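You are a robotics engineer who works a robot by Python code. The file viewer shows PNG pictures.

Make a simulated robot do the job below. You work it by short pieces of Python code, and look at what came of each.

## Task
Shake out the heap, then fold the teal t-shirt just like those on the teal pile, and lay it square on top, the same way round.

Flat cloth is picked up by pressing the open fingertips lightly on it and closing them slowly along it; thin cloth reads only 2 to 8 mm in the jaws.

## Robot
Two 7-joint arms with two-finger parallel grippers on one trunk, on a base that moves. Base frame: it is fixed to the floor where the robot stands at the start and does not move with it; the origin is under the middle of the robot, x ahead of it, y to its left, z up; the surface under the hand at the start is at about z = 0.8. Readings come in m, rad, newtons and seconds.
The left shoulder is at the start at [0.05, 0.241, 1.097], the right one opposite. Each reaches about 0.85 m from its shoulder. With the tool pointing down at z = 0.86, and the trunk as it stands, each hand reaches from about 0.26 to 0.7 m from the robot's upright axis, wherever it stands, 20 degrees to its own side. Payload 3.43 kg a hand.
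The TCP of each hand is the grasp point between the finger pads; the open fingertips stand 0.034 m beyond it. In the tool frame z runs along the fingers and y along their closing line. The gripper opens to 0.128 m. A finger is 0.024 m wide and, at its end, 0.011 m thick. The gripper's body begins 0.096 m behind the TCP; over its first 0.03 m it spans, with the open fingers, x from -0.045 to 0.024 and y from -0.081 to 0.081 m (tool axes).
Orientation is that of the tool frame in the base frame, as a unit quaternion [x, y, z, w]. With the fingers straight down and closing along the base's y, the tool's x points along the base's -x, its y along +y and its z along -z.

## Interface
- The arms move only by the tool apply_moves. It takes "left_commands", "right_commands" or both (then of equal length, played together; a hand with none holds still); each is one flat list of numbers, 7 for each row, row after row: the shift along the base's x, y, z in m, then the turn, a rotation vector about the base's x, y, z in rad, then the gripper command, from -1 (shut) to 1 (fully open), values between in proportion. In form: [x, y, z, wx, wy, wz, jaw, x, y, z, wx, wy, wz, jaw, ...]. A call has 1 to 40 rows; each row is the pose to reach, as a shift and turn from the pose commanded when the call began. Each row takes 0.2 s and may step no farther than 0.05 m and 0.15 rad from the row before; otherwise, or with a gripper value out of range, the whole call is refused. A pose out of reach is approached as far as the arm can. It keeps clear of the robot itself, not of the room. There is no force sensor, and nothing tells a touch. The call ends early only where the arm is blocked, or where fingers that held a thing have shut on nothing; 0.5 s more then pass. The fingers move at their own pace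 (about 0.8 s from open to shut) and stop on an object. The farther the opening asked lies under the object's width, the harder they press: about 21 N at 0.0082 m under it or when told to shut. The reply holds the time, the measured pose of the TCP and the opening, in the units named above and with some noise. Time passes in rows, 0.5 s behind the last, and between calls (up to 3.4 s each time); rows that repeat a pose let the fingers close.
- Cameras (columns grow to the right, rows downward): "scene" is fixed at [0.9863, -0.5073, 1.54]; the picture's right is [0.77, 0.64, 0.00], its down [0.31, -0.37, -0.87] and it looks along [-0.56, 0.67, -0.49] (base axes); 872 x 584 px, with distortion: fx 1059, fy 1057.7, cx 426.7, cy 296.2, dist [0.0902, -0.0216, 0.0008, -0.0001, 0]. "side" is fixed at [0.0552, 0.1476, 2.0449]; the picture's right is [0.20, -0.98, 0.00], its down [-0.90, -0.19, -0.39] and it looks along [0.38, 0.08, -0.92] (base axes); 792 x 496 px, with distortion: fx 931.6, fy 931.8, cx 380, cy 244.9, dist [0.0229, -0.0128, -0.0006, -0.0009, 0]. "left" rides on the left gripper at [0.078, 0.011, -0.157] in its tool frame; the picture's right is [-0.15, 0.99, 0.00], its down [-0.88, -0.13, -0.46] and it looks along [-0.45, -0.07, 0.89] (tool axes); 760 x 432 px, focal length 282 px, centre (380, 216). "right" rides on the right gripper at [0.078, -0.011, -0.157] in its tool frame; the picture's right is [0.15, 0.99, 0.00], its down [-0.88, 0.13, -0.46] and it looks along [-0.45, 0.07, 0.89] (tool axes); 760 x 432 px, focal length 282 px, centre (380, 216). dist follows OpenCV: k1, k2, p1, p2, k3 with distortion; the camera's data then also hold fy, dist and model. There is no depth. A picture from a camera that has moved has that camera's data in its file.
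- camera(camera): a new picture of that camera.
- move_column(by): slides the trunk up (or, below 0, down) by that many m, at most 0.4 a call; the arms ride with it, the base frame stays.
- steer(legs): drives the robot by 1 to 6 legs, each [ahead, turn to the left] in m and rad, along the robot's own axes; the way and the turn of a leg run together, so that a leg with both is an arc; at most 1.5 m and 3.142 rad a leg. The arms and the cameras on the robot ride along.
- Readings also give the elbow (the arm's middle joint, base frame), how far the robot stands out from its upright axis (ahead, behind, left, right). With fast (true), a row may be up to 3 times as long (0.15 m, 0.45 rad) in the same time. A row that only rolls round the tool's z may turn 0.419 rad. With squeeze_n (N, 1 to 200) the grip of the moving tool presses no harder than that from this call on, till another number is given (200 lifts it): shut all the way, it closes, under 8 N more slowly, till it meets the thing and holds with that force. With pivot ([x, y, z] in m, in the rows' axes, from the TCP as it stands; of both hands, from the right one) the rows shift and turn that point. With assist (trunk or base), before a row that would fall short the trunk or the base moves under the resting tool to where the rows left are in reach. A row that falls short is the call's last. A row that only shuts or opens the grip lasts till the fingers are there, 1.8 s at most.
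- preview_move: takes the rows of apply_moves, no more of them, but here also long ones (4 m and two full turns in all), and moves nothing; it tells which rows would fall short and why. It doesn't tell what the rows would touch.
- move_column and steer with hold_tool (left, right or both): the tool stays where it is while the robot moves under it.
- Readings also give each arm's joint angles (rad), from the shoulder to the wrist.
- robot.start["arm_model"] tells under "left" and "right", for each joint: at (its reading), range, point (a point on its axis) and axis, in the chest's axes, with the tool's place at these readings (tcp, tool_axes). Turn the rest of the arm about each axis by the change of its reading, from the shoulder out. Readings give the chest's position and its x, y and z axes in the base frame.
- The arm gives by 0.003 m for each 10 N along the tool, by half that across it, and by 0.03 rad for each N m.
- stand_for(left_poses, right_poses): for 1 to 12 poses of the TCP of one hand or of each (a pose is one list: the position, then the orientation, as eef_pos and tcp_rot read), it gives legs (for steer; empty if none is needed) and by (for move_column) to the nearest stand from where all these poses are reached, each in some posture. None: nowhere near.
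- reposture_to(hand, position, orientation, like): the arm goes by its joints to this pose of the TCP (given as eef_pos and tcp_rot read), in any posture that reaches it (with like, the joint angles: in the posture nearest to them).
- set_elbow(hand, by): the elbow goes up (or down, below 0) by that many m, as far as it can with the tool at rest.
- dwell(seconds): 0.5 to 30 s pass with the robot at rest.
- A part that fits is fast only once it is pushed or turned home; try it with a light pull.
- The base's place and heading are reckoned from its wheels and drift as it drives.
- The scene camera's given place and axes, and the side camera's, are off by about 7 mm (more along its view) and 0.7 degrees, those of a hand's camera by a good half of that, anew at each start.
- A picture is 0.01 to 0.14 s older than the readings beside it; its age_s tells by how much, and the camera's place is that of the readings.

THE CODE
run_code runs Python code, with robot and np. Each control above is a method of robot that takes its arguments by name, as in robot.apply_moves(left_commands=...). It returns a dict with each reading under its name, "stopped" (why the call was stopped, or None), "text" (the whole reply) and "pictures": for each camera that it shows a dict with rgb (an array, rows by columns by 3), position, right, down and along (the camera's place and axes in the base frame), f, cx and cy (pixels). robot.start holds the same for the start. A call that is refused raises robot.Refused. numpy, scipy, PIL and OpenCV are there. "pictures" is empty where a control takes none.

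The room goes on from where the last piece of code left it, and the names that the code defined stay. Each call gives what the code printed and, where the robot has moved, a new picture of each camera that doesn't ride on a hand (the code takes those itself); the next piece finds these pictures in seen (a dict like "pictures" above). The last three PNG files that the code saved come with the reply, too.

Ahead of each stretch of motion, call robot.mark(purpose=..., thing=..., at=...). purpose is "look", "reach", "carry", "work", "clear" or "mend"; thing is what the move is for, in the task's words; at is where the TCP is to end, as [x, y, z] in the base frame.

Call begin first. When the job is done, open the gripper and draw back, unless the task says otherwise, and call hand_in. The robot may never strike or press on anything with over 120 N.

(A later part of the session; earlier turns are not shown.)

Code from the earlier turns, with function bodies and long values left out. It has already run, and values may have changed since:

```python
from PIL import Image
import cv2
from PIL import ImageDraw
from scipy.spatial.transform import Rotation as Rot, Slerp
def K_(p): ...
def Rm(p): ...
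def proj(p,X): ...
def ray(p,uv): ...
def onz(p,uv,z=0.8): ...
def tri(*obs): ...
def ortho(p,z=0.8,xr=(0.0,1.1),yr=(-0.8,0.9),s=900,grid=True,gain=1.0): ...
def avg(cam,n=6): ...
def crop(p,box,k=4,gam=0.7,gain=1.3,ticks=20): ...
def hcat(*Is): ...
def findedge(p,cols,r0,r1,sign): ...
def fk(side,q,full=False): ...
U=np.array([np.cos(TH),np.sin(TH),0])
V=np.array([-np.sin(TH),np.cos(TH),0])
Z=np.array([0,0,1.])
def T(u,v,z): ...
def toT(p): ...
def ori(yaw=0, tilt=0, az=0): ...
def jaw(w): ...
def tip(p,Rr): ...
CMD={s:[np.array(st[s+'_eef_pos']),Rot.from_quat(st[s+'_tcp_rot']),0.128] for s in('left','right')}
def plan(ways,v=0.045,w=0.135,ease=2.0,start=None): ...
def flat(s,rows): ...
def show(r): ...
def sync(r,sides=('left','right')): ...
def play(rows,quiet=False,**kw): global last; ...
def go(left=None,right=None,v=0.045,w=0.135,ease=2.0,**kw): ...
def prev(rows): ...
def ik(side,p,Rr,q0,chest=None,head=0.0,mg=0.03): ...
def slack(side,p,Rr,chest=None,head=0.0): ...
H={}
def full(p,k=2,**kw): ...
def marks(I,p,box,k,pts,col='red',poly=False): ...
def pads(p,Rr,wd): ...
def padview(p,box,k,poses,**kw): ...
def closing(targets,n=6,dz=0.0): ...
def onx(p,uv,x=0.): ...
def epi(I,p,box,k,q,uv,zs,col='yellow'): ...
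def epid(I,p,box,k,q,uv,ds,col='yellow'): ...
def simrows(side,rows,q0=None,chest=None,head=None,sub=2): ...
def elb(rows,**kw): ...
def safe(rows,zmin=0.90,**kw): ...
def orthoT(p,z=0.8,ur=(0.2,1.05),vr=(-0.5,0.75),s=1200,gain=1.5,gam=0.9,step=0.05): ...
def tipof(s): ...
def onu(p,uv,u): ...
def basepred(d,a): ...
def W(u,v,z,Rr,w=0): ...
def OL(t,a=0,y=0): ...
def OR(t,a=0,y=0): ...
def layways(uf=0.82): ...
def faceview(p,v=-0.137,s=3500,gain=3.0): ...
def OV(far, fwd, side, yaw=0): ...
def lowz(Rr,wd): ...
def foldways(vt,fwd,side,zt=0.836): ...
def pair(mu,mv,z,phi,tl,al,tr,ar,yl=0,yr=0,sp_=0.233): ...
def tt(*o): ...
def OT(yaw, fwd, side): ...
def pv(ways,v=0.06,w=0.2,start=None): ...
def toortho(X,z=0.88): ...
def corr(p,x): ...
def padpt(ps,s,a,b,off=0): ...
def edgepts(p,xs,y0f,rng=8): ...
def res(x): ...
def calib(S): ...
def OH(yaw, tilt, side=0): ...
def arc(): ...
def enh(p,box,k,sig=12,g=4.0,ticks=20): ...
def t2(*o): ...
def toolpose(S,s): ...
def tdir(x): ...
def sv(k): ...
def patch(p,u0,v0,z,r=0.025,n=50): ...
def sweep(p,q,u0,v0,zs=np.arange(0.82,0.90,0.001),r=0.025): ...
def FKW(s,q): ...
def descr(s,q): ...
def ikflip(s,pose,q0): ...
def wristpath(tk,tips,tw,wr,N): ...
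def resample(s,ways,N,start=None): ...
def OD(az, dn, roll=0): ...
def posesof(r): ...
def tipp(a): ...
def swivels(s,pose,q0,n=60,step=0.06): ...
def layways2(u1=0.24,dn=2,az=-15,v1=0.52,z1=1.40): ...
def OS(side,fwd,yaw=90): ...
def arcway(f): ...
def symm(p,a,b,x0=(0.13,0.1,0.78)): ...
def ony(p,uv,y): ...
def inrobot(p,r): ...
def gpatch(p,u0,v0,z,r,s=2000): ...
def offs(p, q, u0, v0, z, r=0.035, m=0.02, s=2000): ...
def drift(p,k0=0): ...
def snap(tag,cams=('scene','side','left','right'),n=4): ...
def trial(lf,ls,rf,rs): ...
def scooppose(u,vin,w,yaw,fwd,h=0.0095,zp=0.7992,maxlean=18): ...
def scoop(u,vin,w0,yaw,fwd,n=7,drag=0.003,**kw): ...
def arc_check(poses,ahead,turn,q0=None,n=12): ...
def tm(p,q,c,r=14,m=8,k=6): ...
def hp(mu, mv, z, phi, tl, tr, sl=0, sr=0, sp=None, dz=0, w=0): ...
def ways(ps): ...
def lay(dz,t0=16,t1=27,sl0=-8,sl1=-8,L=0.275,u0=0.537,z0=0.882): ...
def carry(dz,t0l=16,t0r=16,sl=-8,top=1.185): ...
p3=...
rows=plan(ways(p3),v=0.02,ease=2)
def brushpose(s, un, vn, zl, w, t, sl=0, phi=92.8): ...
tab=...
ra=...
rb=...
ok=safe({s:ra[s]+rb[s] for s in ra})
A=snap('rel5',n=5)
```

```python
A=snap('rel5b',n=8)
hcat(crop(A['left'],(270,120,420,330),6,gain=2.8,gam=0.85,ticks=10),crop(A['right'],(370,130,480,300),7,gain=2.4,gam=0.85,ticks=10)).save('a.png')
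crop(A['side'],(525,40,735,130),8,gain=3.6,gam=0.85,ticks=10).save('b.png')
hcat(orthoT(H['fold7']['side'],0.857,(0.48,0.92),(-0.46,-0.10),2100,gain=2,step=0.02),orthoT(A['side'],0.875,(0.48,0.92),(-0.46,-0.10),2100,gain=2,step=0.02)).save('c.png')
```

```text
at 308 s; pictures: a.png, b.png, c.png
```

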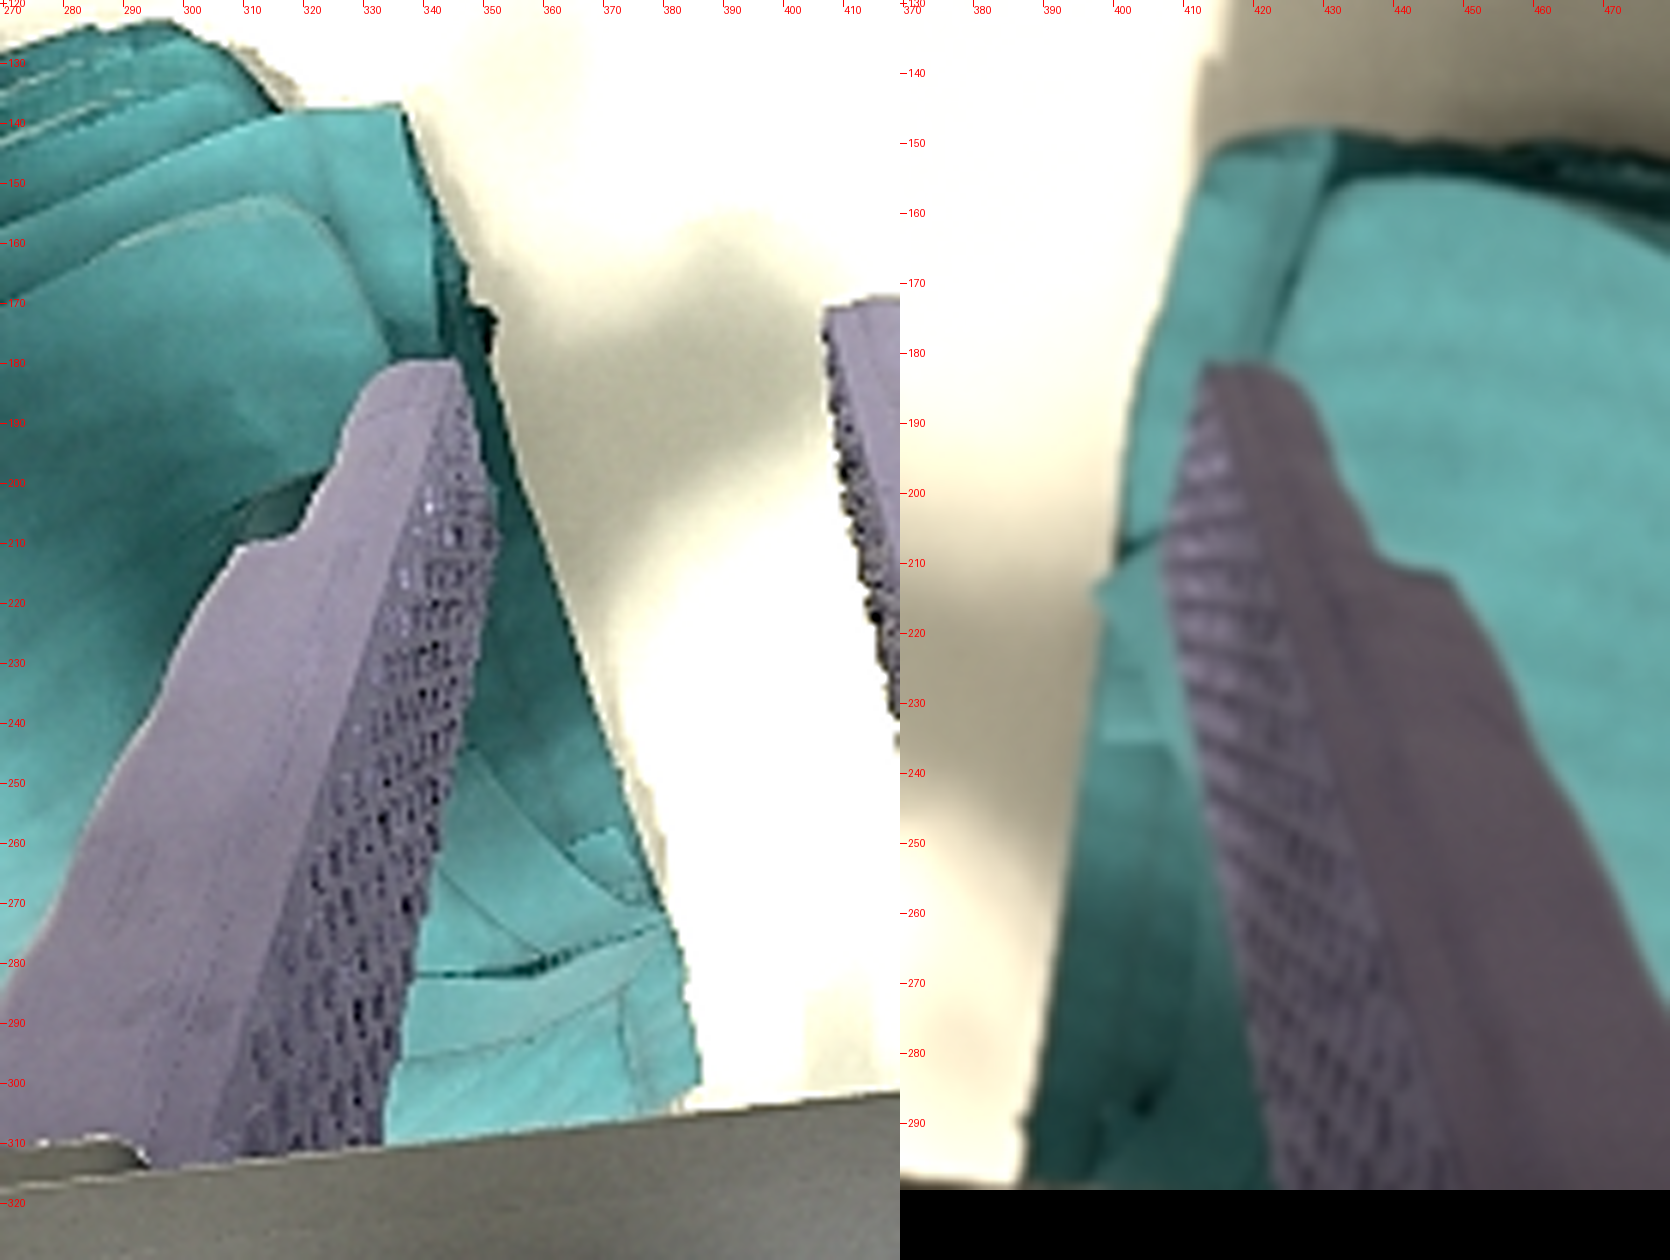

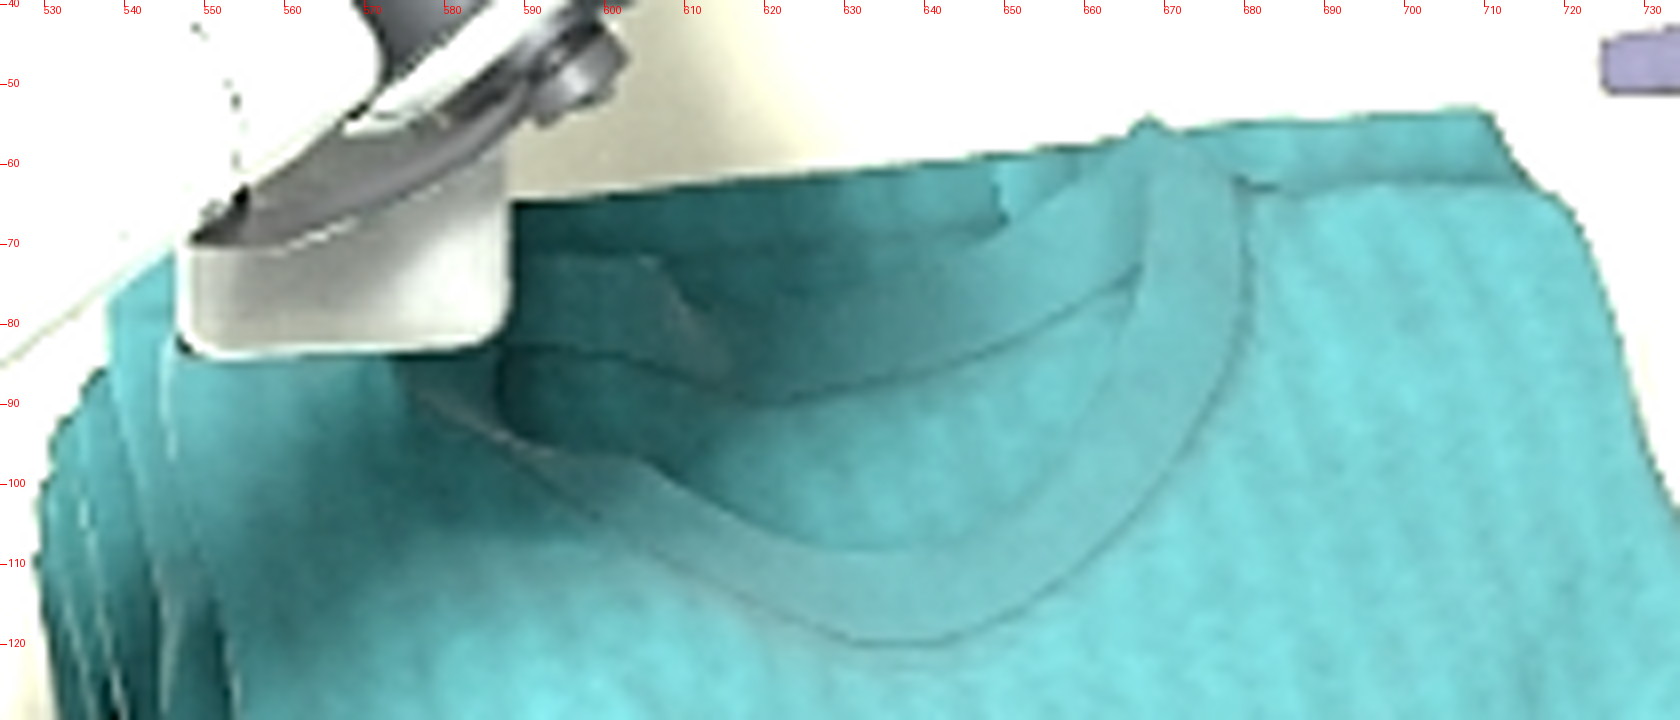

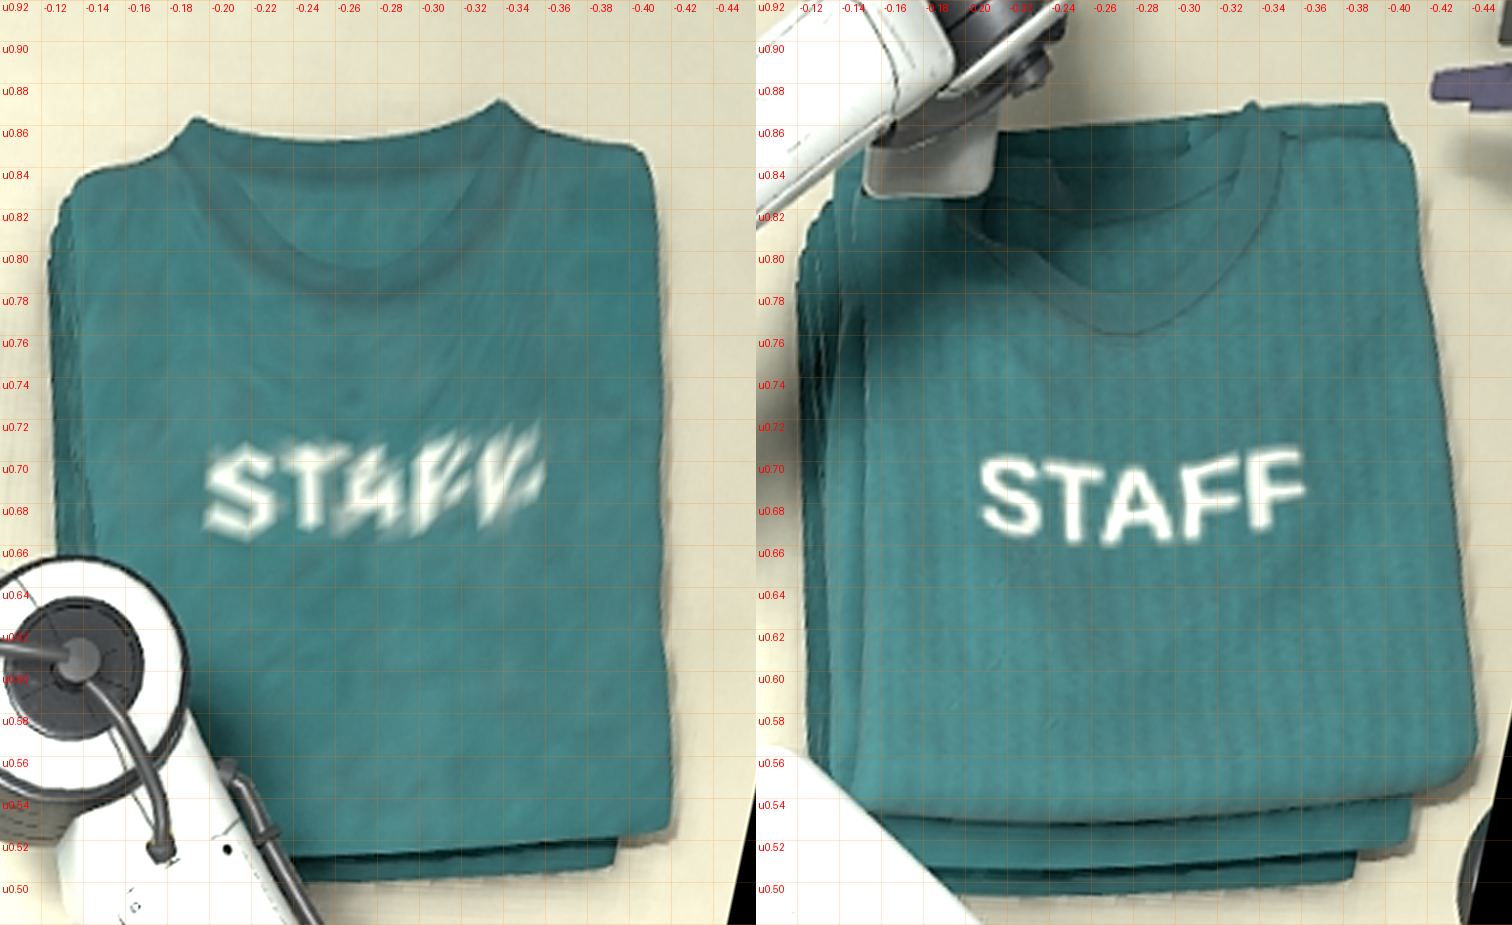

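```python
wl=[W(0.78,-0.09,1.0,OT(268,22,-10),0.08),W(0.64,0.09,1.04,OT(258,6,-8),0.128)]
rows=plan({'left':wl},v=0.042); rows['right']=[CMD['right']]*len(rows['left'])
if safe(rows):
    robot.mark(purpose='clear',thing='draw the left hand back from the teal pile',at=[float(x) for x in wl[-1][0]])
    play({'left':rows['left']}); A=snap('clr1',n=8)
    crop(A['side'],(515,35,792,305),5,gain=2.8,gam=0.9,ticks=10).save('a.png')
    crop(A['left'],(180,170,620,432),3,gain=2.0,gam=0.85).save('b.png')
    crop(A['right'],(350,130,520,310),7,gain=2.4,gam=0.85,ticks=10).save('c.png')
```

```text
left elbow zmin 1.205 wrist zmin 1.209 elbow end [0.343 0.469 1.261] err 0.0002 q [ 2.34  0.72 -1.97  1.63 -1.03  1.51  2.4 ]
right elbow zmin 1.145 wrist zmin 1.195 elbow end [ 0.488 -0.245  1.145] err 0.0002 q [ 1.72  0.21 -1.51  0.34  1.6  -1.19 -1.71]
9 rows: every row is in reach
t=310.1 stopped=None
 left: [0.5954, 0.244, 1.0738] T[0.6364 0.0947 1.0738] err [0.     0.     0.0003] 0.007 w=0.1277 q=[2.344, 0.728, -1.974, 1.635, -1.026, 1.504, 2.402]
 right: [0.9029, -0.1814, 0.9949] T[ 0.8334 -0.3918  0.9949] err [-0.0006  0.0001 -0.0003] 0.006 w=0.0403 q=[1.723, 0.225, -1.511, 0.37, 1.599, -1.183, -1.686]
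 chest [0.1257, 0.0299, 1.0967] base [0.1281, 0.0311, 0.033]
at 310 s; pictures: scene, side, a.png, b.png, c.png
```

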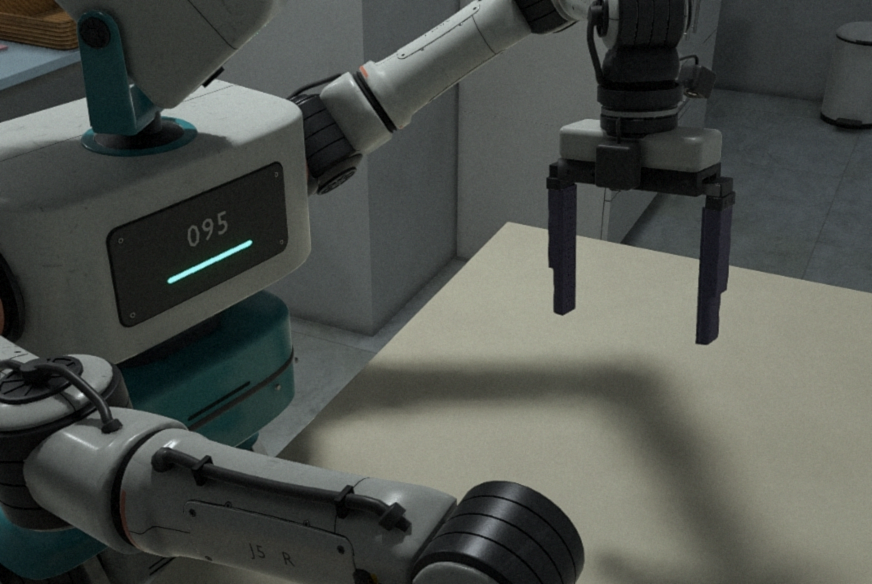

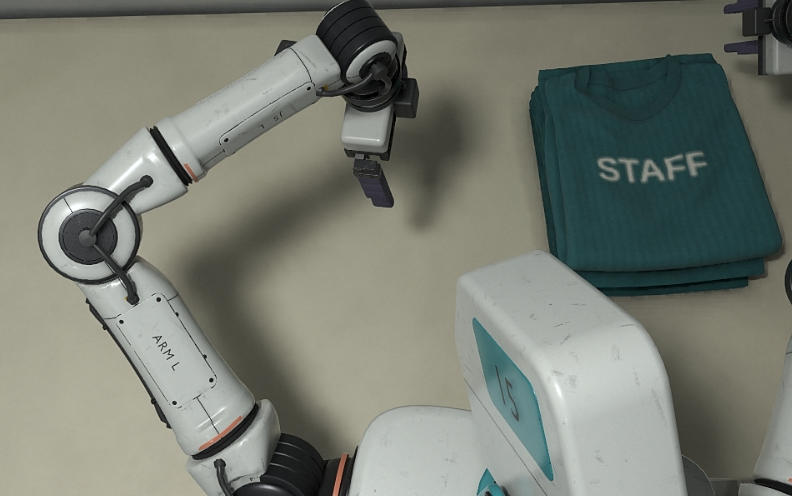

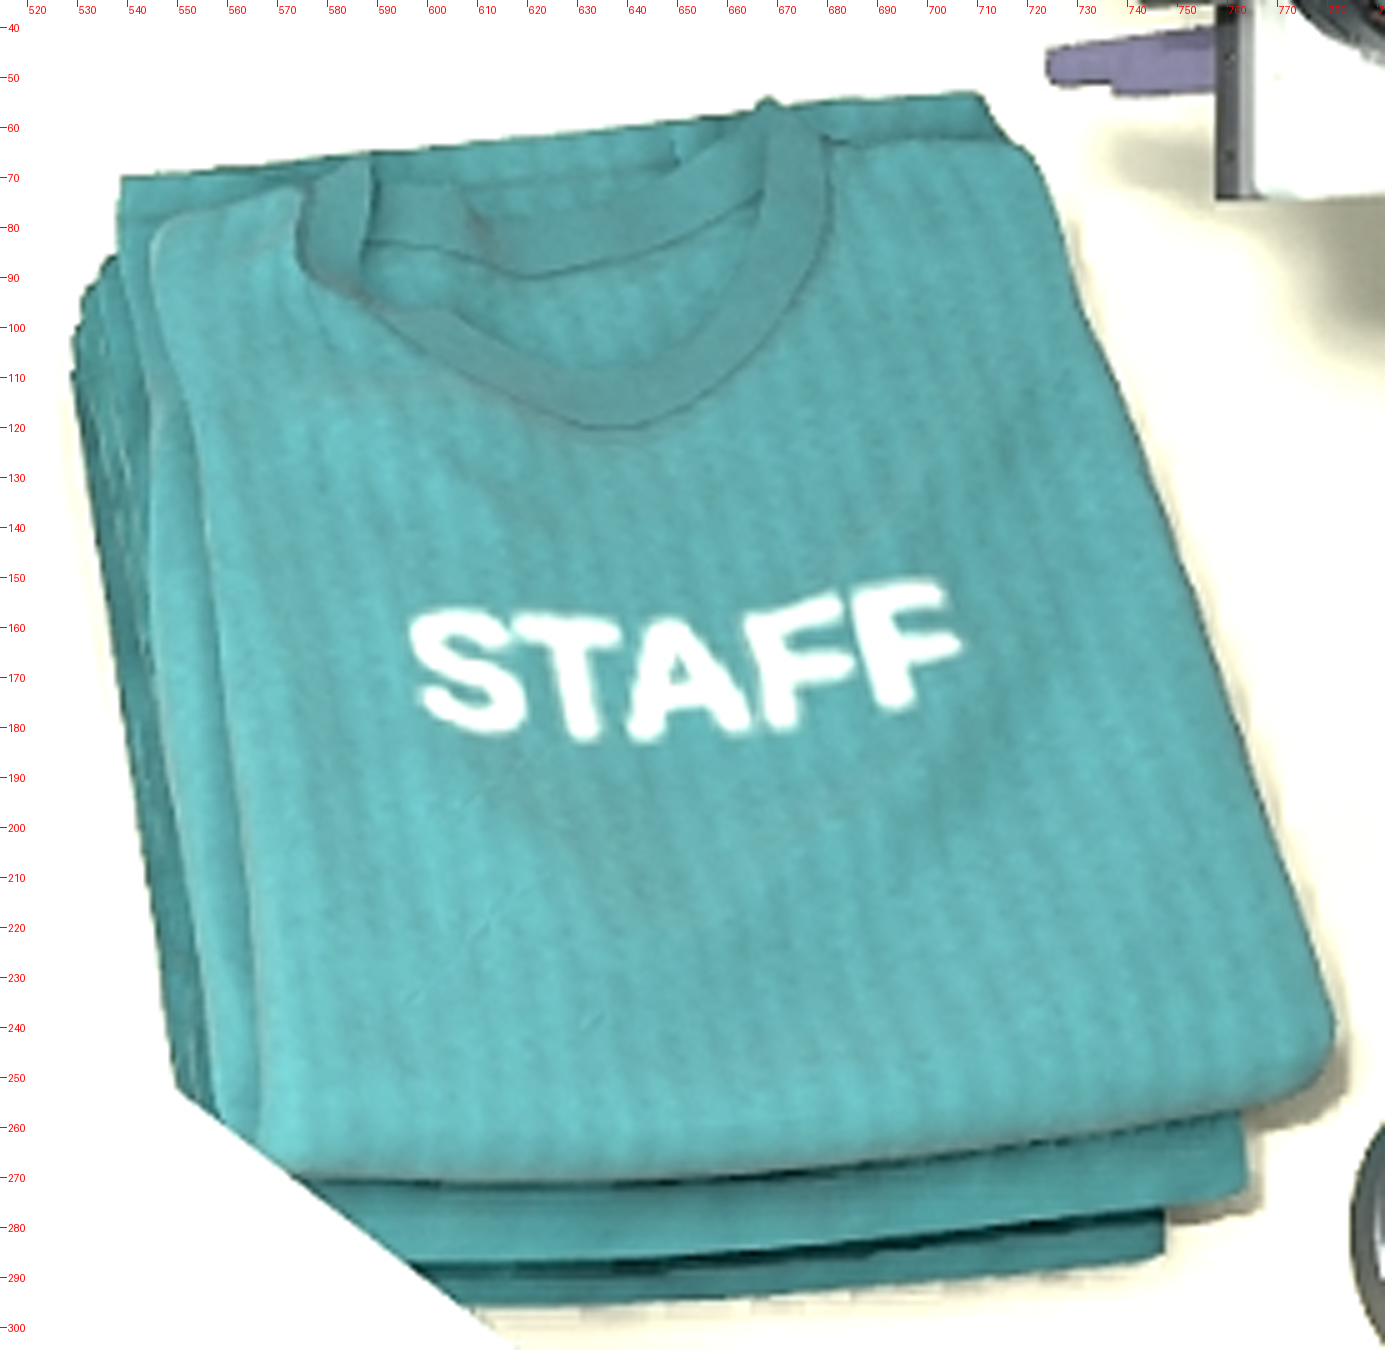

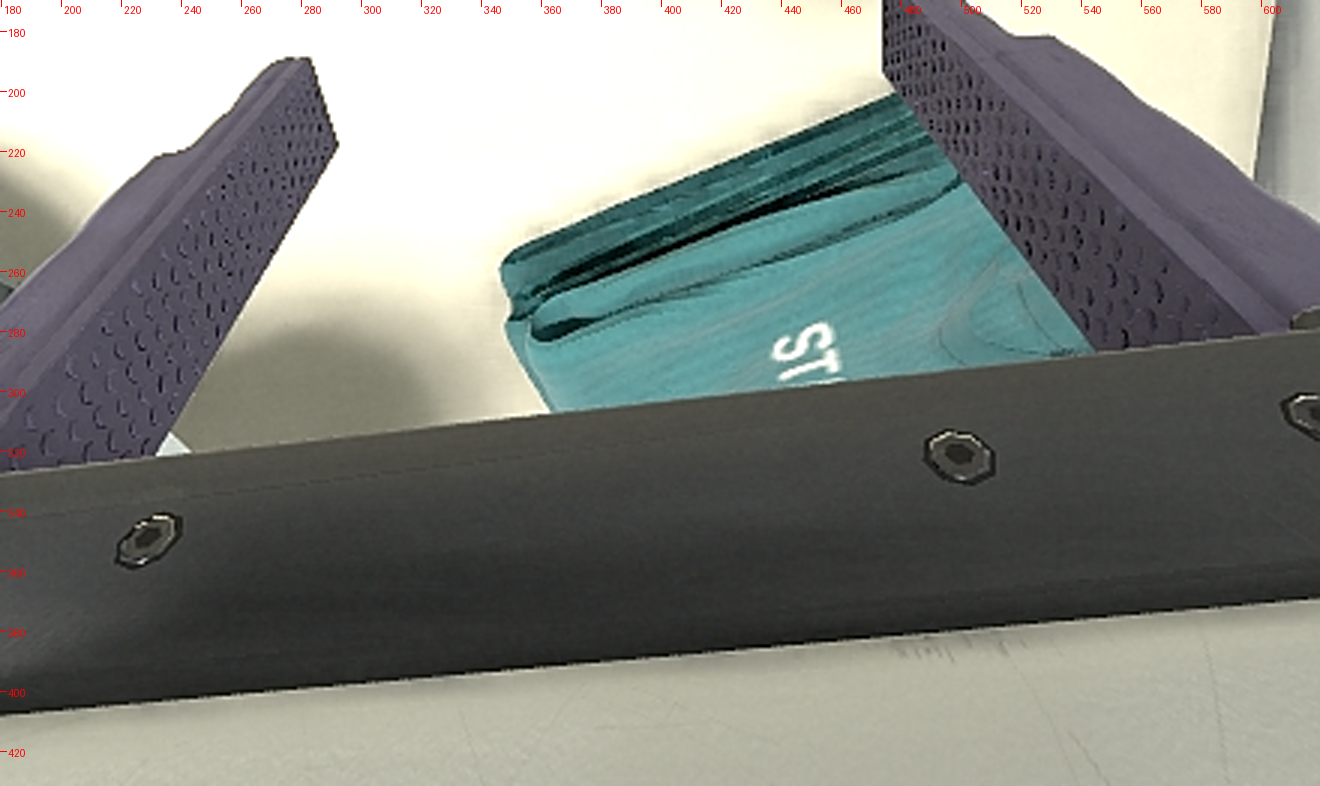

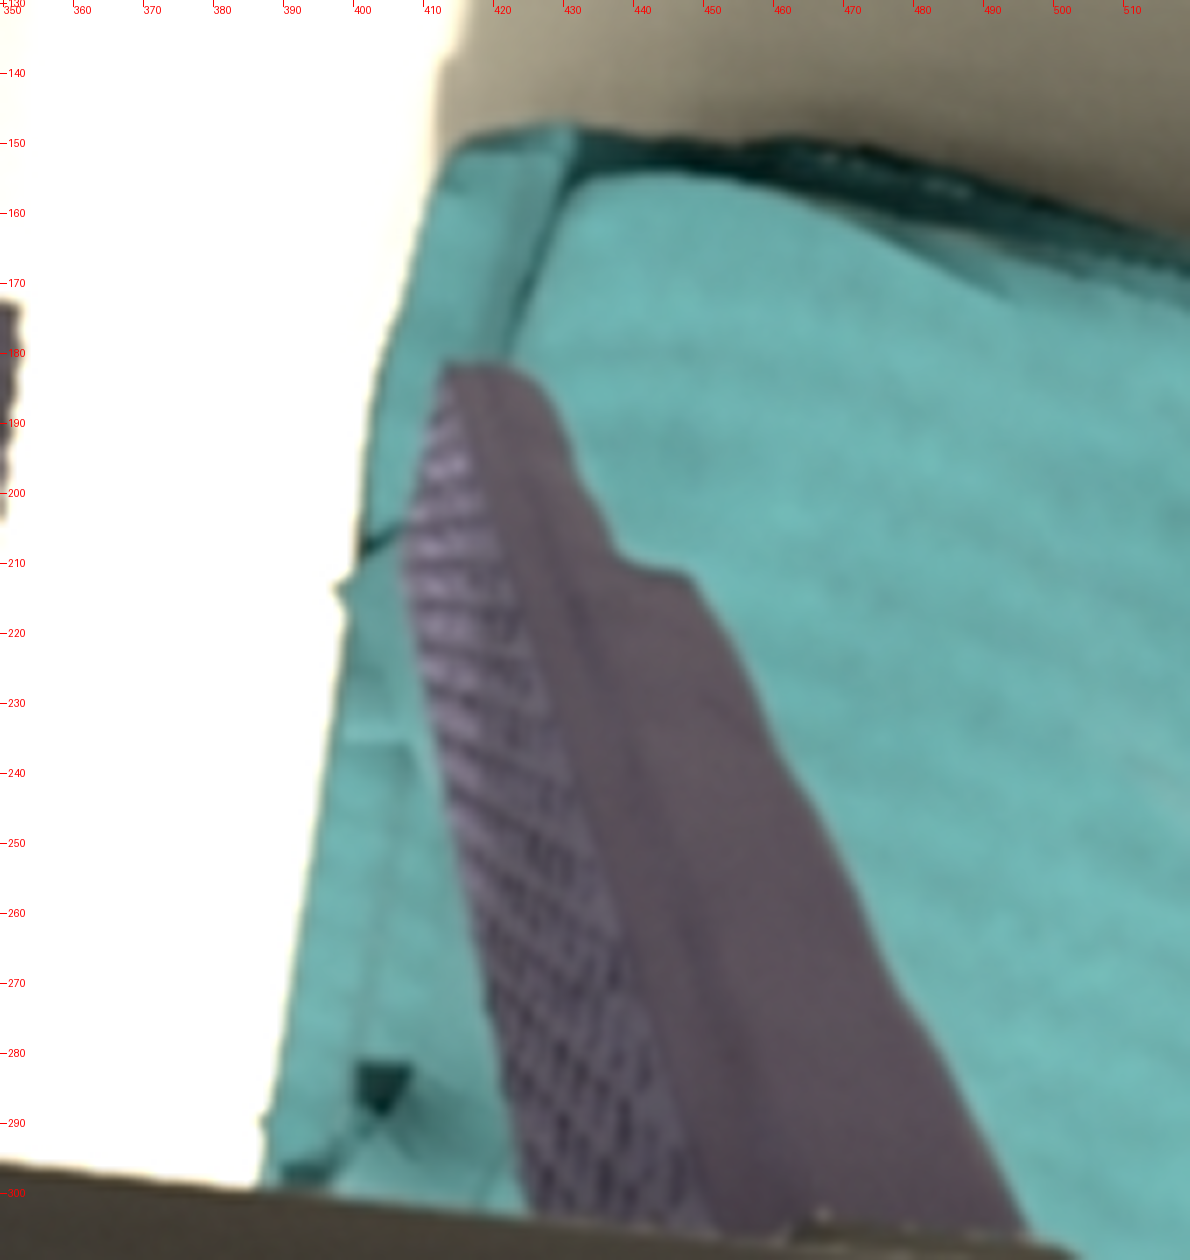

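```python
zs=np.arange(0.85,0.93,0.001)
print('print S',sweep(A['side'],A['left'],0.685,-0.225,zs,r=0.018))
B=H['rel5b']
print('print S (rel5)',sweep(A['side'],B['left'],0.68,-0.24,zs,r=0.018),'print F',sweep(A['side'],B['right'],0.69,-0.335,zs,r=0.018))
print('R collar tip',t2(('clr1','side',(668,54)),('clr1','right',(397.5,214))))
print('collar bump',t2(('clr1','side',(607,71.5)),('clr1','right',(402,288))))
print('L hem corner',t2(('clr1','side',(539,70)),('rel5b','left',(337,137))))
print('R hem corner',t2(('clr1','side',(710,53)),('clr1','right',(413.5,152))))
print('L shoulder',t2(('clr1','side',(546,81)),('rel5b','left',(318,153))))
print('R shoulder',t2(('clr1','side',(720,65)),('clr1','right',(433,156))))
print('near L top',t2(('clr1','side',(567,255)),('clr1','left',(362,283))))
print('near L edge',t2(('clr1','side',(557,256)),('clr1','left',(364,268))))
crop(A['left'],(335,190,520,310),8,gain=2.4,gam=0.85,ticks=10).save('a.png')
def faceview2(p,v=-0.142,s=3500,gain=2.4):
    us=np.arange(0.49,0.89,1/s); zs=np.arange(0.92,0.785,-1/s); Zz,Uu=np.meshgrid(zs,us,indexing='ij')
    uv=proj(p,Uu[...,None]*U+(v+0.04*(Uu[...,None]-0.68))*V+Zz[...,None]*Z).astype(np.float32)
    im=cv2.remap(np.asarray(p['rgb'],np.float32),uv[...,0],uv[...,1],cv2.INTER_CUBIC)
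    I=Image.fromarray((np.clip(im/255*gain,0,1)**0.8*255).astype(np.uint8)); d=ImageDraw.Draw(I)
    for z in np.arange(0.80,0.92,0.02): d.line([(0,(0.92-z)*s),(30,(0.92-z)*s)],fill='red'); d.text((32,(0.92-z)*s-5),f'{z:.2f}',fill='red')
    for u in np.arange(0.5,0.89,0.05): d.text(((u-0.49)*s,2),f'{u:.2f}',fill='red')
    return I
faceview2(A['left']).save('b.png')
```

```text
print S (0.906, 0.13)
print S (rel5) (0.88, 0.81) print F (0.879, 0.38)
R collar tip ([0.8693, -0.3339, 0.8803], [0.8, 1.1])
collar bump ([0.8442, -0.2411, 0.8753], [0.2, 0.2])
L hem corner ([0.8635, -0.1454, 0.8565], [0.2, 0.3])
R hem corner ([0.8728, -0.4, 0.8724], [0.2, 0.4])
L shoulder ([0.8376, -0.1513, 0.8658], [0.1, 0.2])
R shoulder ([0.8469, -0.406, 0.8825], [1.6, 2.6])
near L top ([0.552, -0.1462, 0.8854], [1.0, 0.8])
near L edge ([0.5609, -0.1382, 0.8616], [1.3, 1.0])
at 310 s; pictures: a.png, b.png
```

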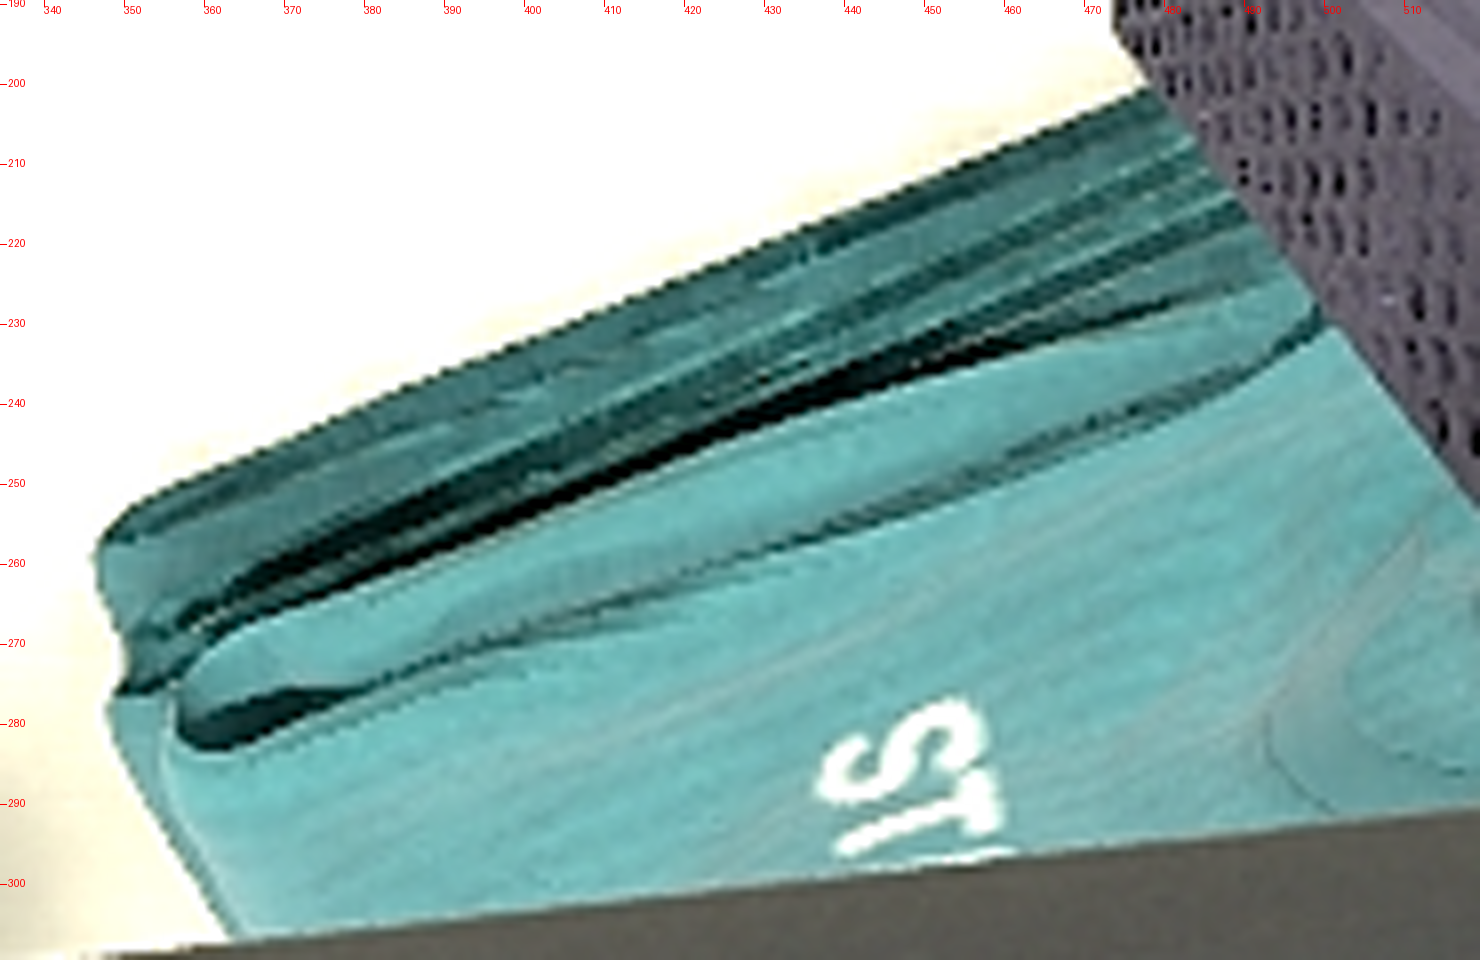

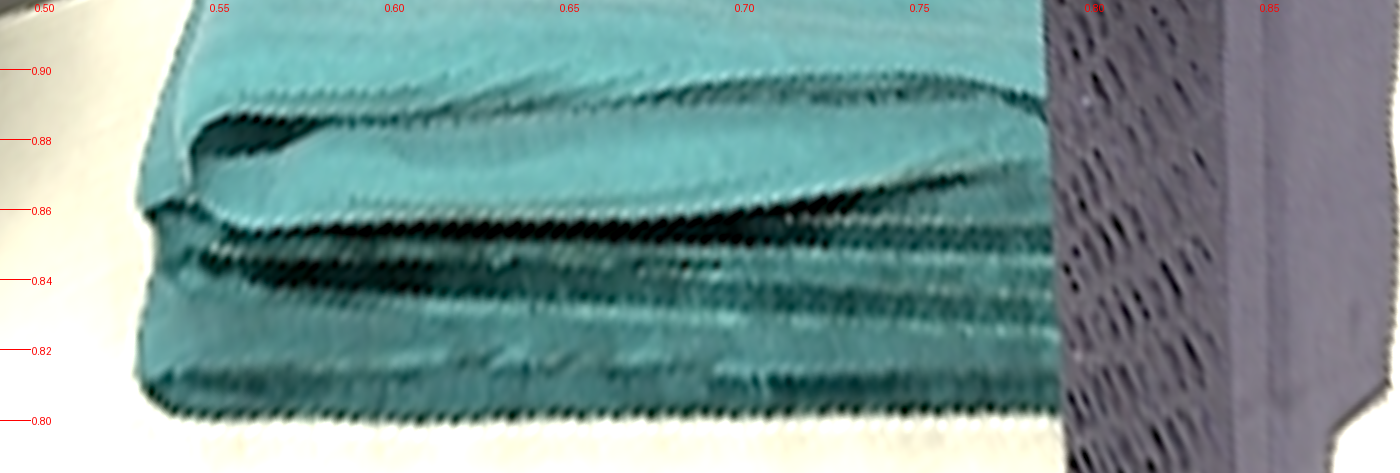

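```python
def SO(s,t,lean,phi=2.8):
    # side-pinch orientation: closing across the shirt, tilted forward by t, fingers leaning inward by lean
    return Rot.from_rotvec(Z*np.radians(phi))*(OT(180,t,-lean) if s=='left' else OT(0,t,lean))
hl=[W(0.73,-0.05,0.99,OT(222,16,-10),0.07),W(0.805,-0.157,0.925,SO('left',27,10),0.04)]
hr=[W(0.83,-0.395,0.96,OT(48,30,3),0.04),W(0.812,-0.398,0.93,SO('right',27,7),0.04)]
rows=plan({'left':hl,'right':hr},v=0.04,w=0.14)
nxt={'left':[W(0.818,-0.160,0.872,SO('left',27,10),0.04),W(0.853,-0.168,0.885,SO('left',33,14),0.0)],'right':[W(0.826,-0.395,0.88,SO('right',28,7),0.04),W(0.861,-0.385,0.89,SO('right',36,8),0.0)]}
r2=plan(nxt,start={s:rows[s][-1] for s in rows})
if safe({s:rows[s]+r2[s] for s in rows}):
    robot.mark(purpose='mend',thing='shoulders of the folded t-shirt, to cover its hem like those on the teal pile',at=[float(x) for x in nxt['left'][0][0]])
    play(rows); A=snap('pre17',n=6)
    hcat(crop(A['left'],(290,90,470,270),5,gain=2.2,gam=0.85,ticks=10),crop(A['right'],(290,90,470,270),5,gain=2.2,gam=0.85,ticks=10)).save('a.png')
    hcat(full(A['left'],1,gain=1.6),full(A['right'],1,gain=1.6)).save('b.png')
```

```text
left elbow zmin 1.142 wrist zmin 1.103 elbow end [0.472 0.228 1.142] err 0.0003 q [ 1.75 -0.12 -2.03  0.69 -1.52  0.94  1.23]
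right elbow zmin 1.096 wrist zmin 1.106 elbow end [ 0.486 -0.279  1.096] err 0.0003 q [ 1.56  0.32 -1.46  0.48  1.67 -1.   -0.11]
17 rows: every row is in reach
t=313.2 stopped=None
 left: [0.8027, 0.0404, 0.9544] T[ 0.7891 -0.1525  0.9544] err [-0.0002 -0.0001 -0.0004] 0.001 w=0.0395 q=[1.866, -0.059, -1.957, 0.841, -1.452, 1.133, 1.22]
 right: [0.8695, -0.1996, 0.9602] T[ 0.7966 -0.4015  0.9602] err [-0.0003  0.0009  0.0001] 0.003 w=0.0403 q=[1.707, 0.382, -1.616, 0.562, 1.785, -1.22, -0.07]
 chest [0.1257, 0.03, 1.0955] base [0.1281, 0.0311, 0.033]
at 313 s; pictures: scene, side, a.png, b.png
```

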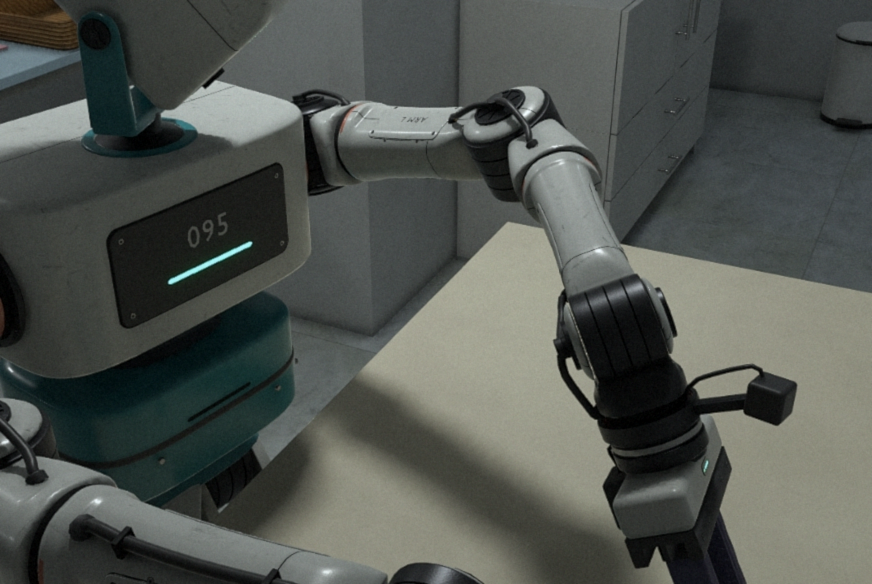

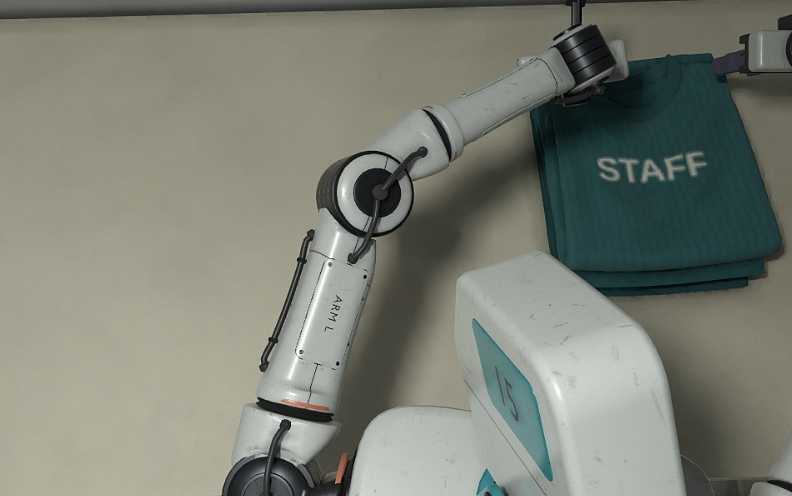

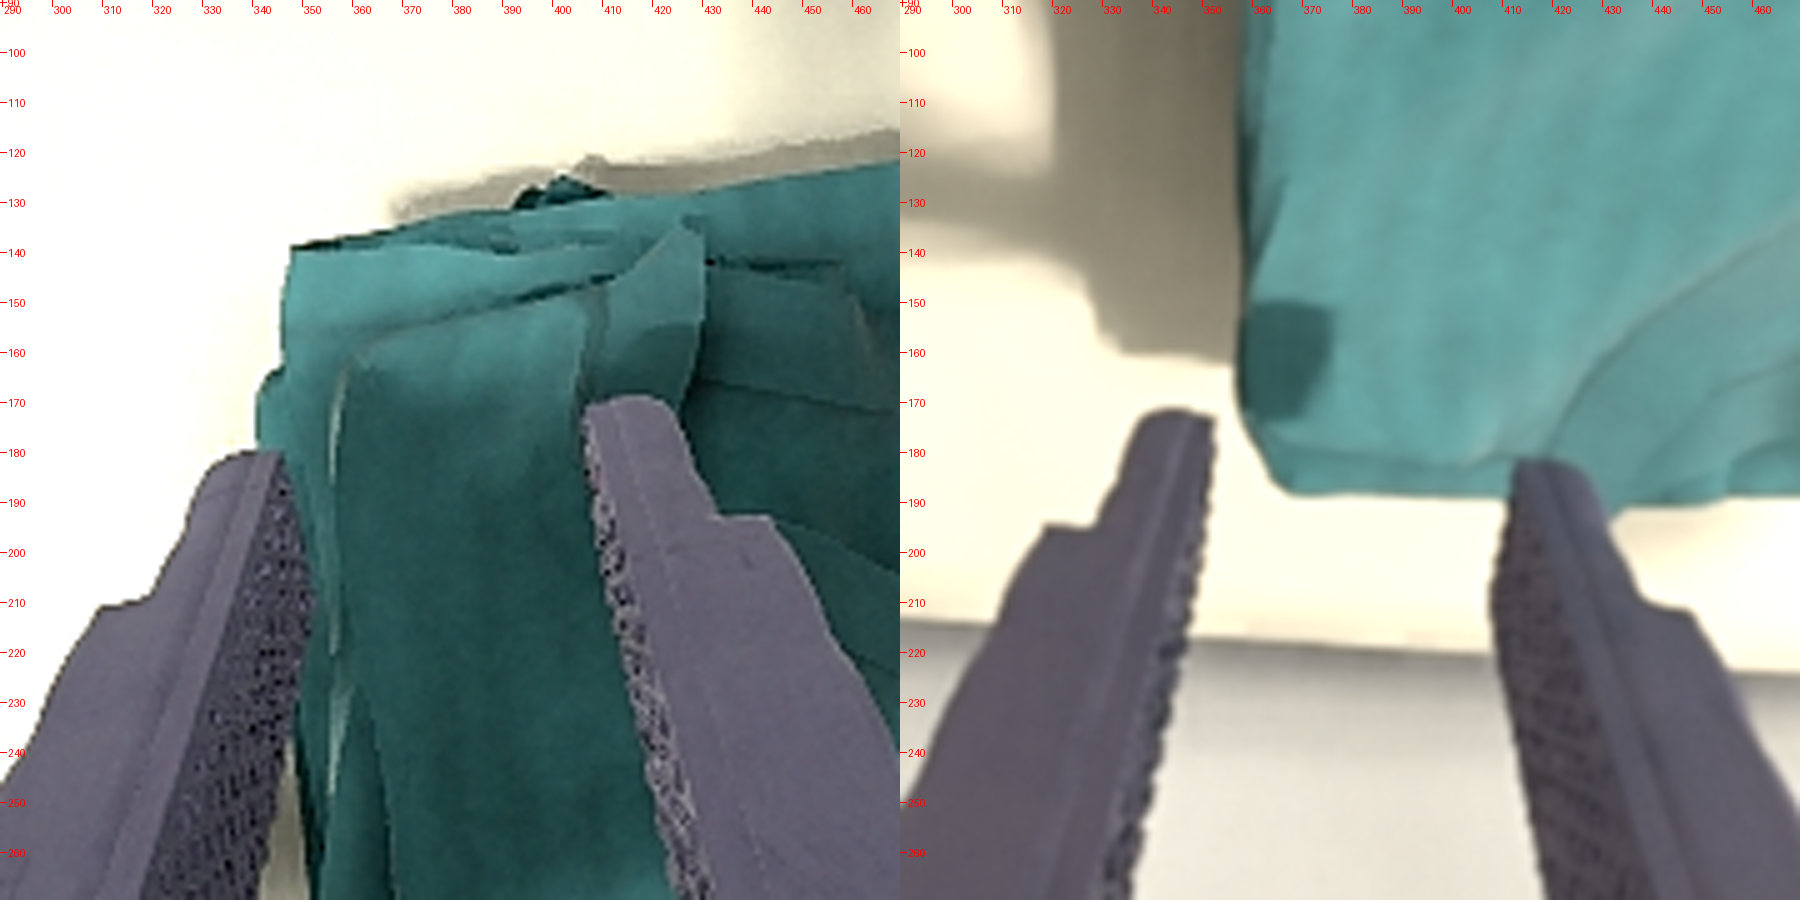

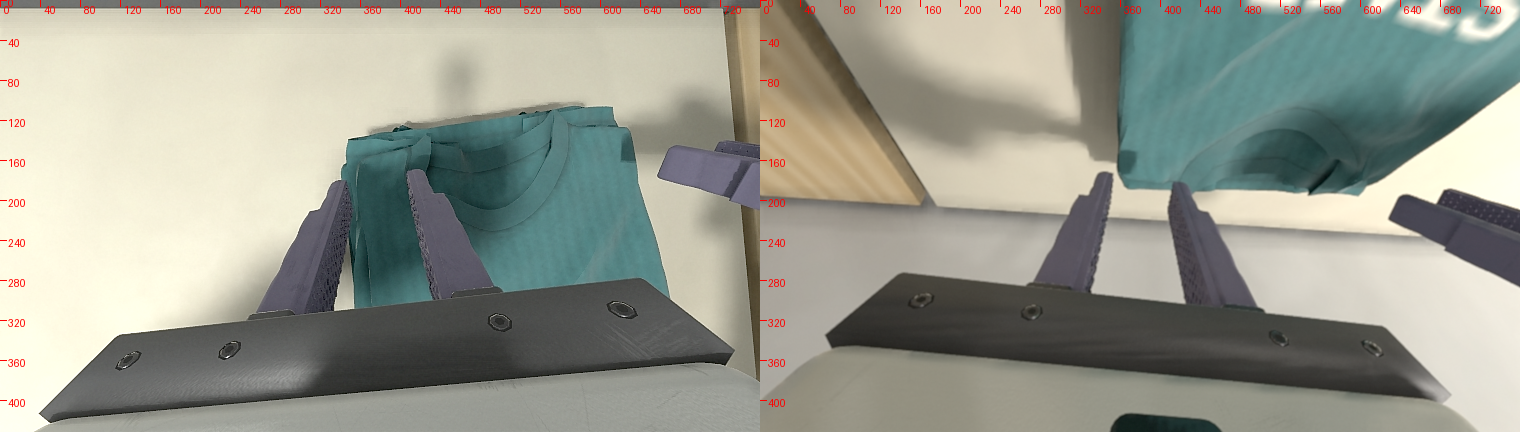

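```python
def edge3(p,pts,q,poly,zs=np.arange(0.84,0.91,0.0005)):
    poly=np.array(poly,float); D=np.vstack([np.linspace(a,b,60) for a,b in zip(poly[:-1],poly[1:])]); out=[]
    for uv in pts:
        X=np.array([onz(p,uv,z) for z in zs]); d=np.linalg.norm(proj(q,X)[:,None]-D[None],axis=2).min(1); i=d.argmin(); out.append(toT(X[i]).tolist()+[round(float(d[i]),1)])
    return out
B=H['rel5b']; C=H['clr1']
print('L top side edge vs side',edge3(A['left'],[(357.5,168),(356.5,185),(357,205),(358,222),(364,245)],C['side'],[(547,79),(545,84),(545,95),(547,104),(551,113),(555,125),(558,150)]))
print('L top side edge vs rel5',edge3(A['left'],[(357.5,168),(356.5,185),(357,205),(358,222),(364,245)],B['left'],[(320,154),(314,152),(305,153),(290,160),(270,170),(240,183)]))
print('L hem side edge vs rel5',edge3(A['left'],[(348,141),(346.5,160),(349,180),(352,215)],B['left'],[(337,137),(317,138),(300,143),(285,150),(270,157)]))
print('L shoulder corner',t2(('pre17','left',(361,160)),('clr1','side',(546.5,80))))
print('L collar base',t2(('pre17','left',(404,152)),('clr1','side',(574,76))),'L collar tip',t2(('pre17','left',(427,134)),('clr1','side',(588,65))))
print('L hem corner',t2(('pre17','left',(348,140)),('clr1','side',(539,70))))
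print('R hem corner',t2(('pre17','left',(612,107)),('pre17','right',(367,187.5)),('clr1','side',(710,53))))
print('R shoulder corner',t2(('pre17','left',(629,128.5)),('pre17','right',(361,176)),('clr1','side',(719,64))))
print('R shadow corner',t2(('pre17','left',(620,160)),('pre17','right',(376,151))),t2(('pre17','left',(621,145)),('pre17','right',(370,173))))
print('R collar base',t2(('pre17','left',(568,124)),('clr1','side',(679,62))))
hcat(crop(A['left'],(530,90,680,220),6,gain=2.0,gam=0.85,ticks=10),crop(B['right'],(400,130,520,200),6,gain=2.6,gam=0.8,ticks=10)).save('a.png')
P3=H['hang4']; print('pile top',[ (u0,v0,sweep(H['lay4']['left'],H['lay4']['right'],u0,v0,np.arange(0.83,0.88,0.001),r=0.02)) for u0,v0 in[(0.835,-0.15),(0.85,-0.19),(0.80,-0.22),(0.80,-0.32),(0.86,-0.34),(0.845,-0.39)]])
```

```text
L top side edge vs side [[0.8313, -0.1476, 0.8685, 0.8], [0.8149, -0.1451, 0.88, 0.1], [0.7977, -0.1441, 0.8815, 0.1], [0.7834, -0.1436, 0.8885, 0.0], [0.7645, -0.1468, 0.8925, 0.0]]
L top side edge vs rel5 [[0.8314, -0.1477, 0.868, 0.1], [0.8158, -0.1454, 0.872, 0.1], [0.7978, -0.1442, 0.8805, 0.0], [0.7834, -0.1437, 0.8855, 0.1], [0.7633, -0.1474, 0.8805, 0.1]]
L hem side edge vs rel5 [[0.8565, -0.1411, 0.8665, 0.0], [0.8405, -0.1385, 0.8615, 0.1], [0.8225, -0.1394, 0.8585, 0.1], [0.7898, -0.1394, 0.8715, 5.3]]
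L shoulder corner ([0.8384, -0.1516, 0.8676], [0.3, 0.2])
L collar base ([0.8434, -0.1923, 0.8679], [1.2, 0.8]) L collar tip ([0.8574, -0.2134, 0.8741], [1.4, 0.9])
L hem corner ([0.8566, -0.1419, 0.8675], [1.0, 0.6])
R hem corner ([0.8729, -0.3983, 0.8738], [2.4, 1.6, 1.1])
R shoulder corner ([0.8494, -0.4066, 0.8804], [2.7, 0.8, 1.2])
R shadow corner ([0.8213, -0.3974, 0.8782], [1.6, 1.5]) ([0.8376, -0.3982, 0.8834], [3.5, 3.0])
R collar base ([0.8604, -0.3524, 0.8712], [1.3, 0.7])
pile top [(0.835, -0.15, (0.848, 0.56)), (0.85, -0.19, (0.839, 0.81)), (0.8, -0.22, (0.835, 0.19)), (0.8, -0.32, (0.854, 0.25)), (0.86, -0.34, (0.852, 0.41)), (0.845, -0.39, (0.859, 0.29))]
at 313 s; pictures: a.png
```

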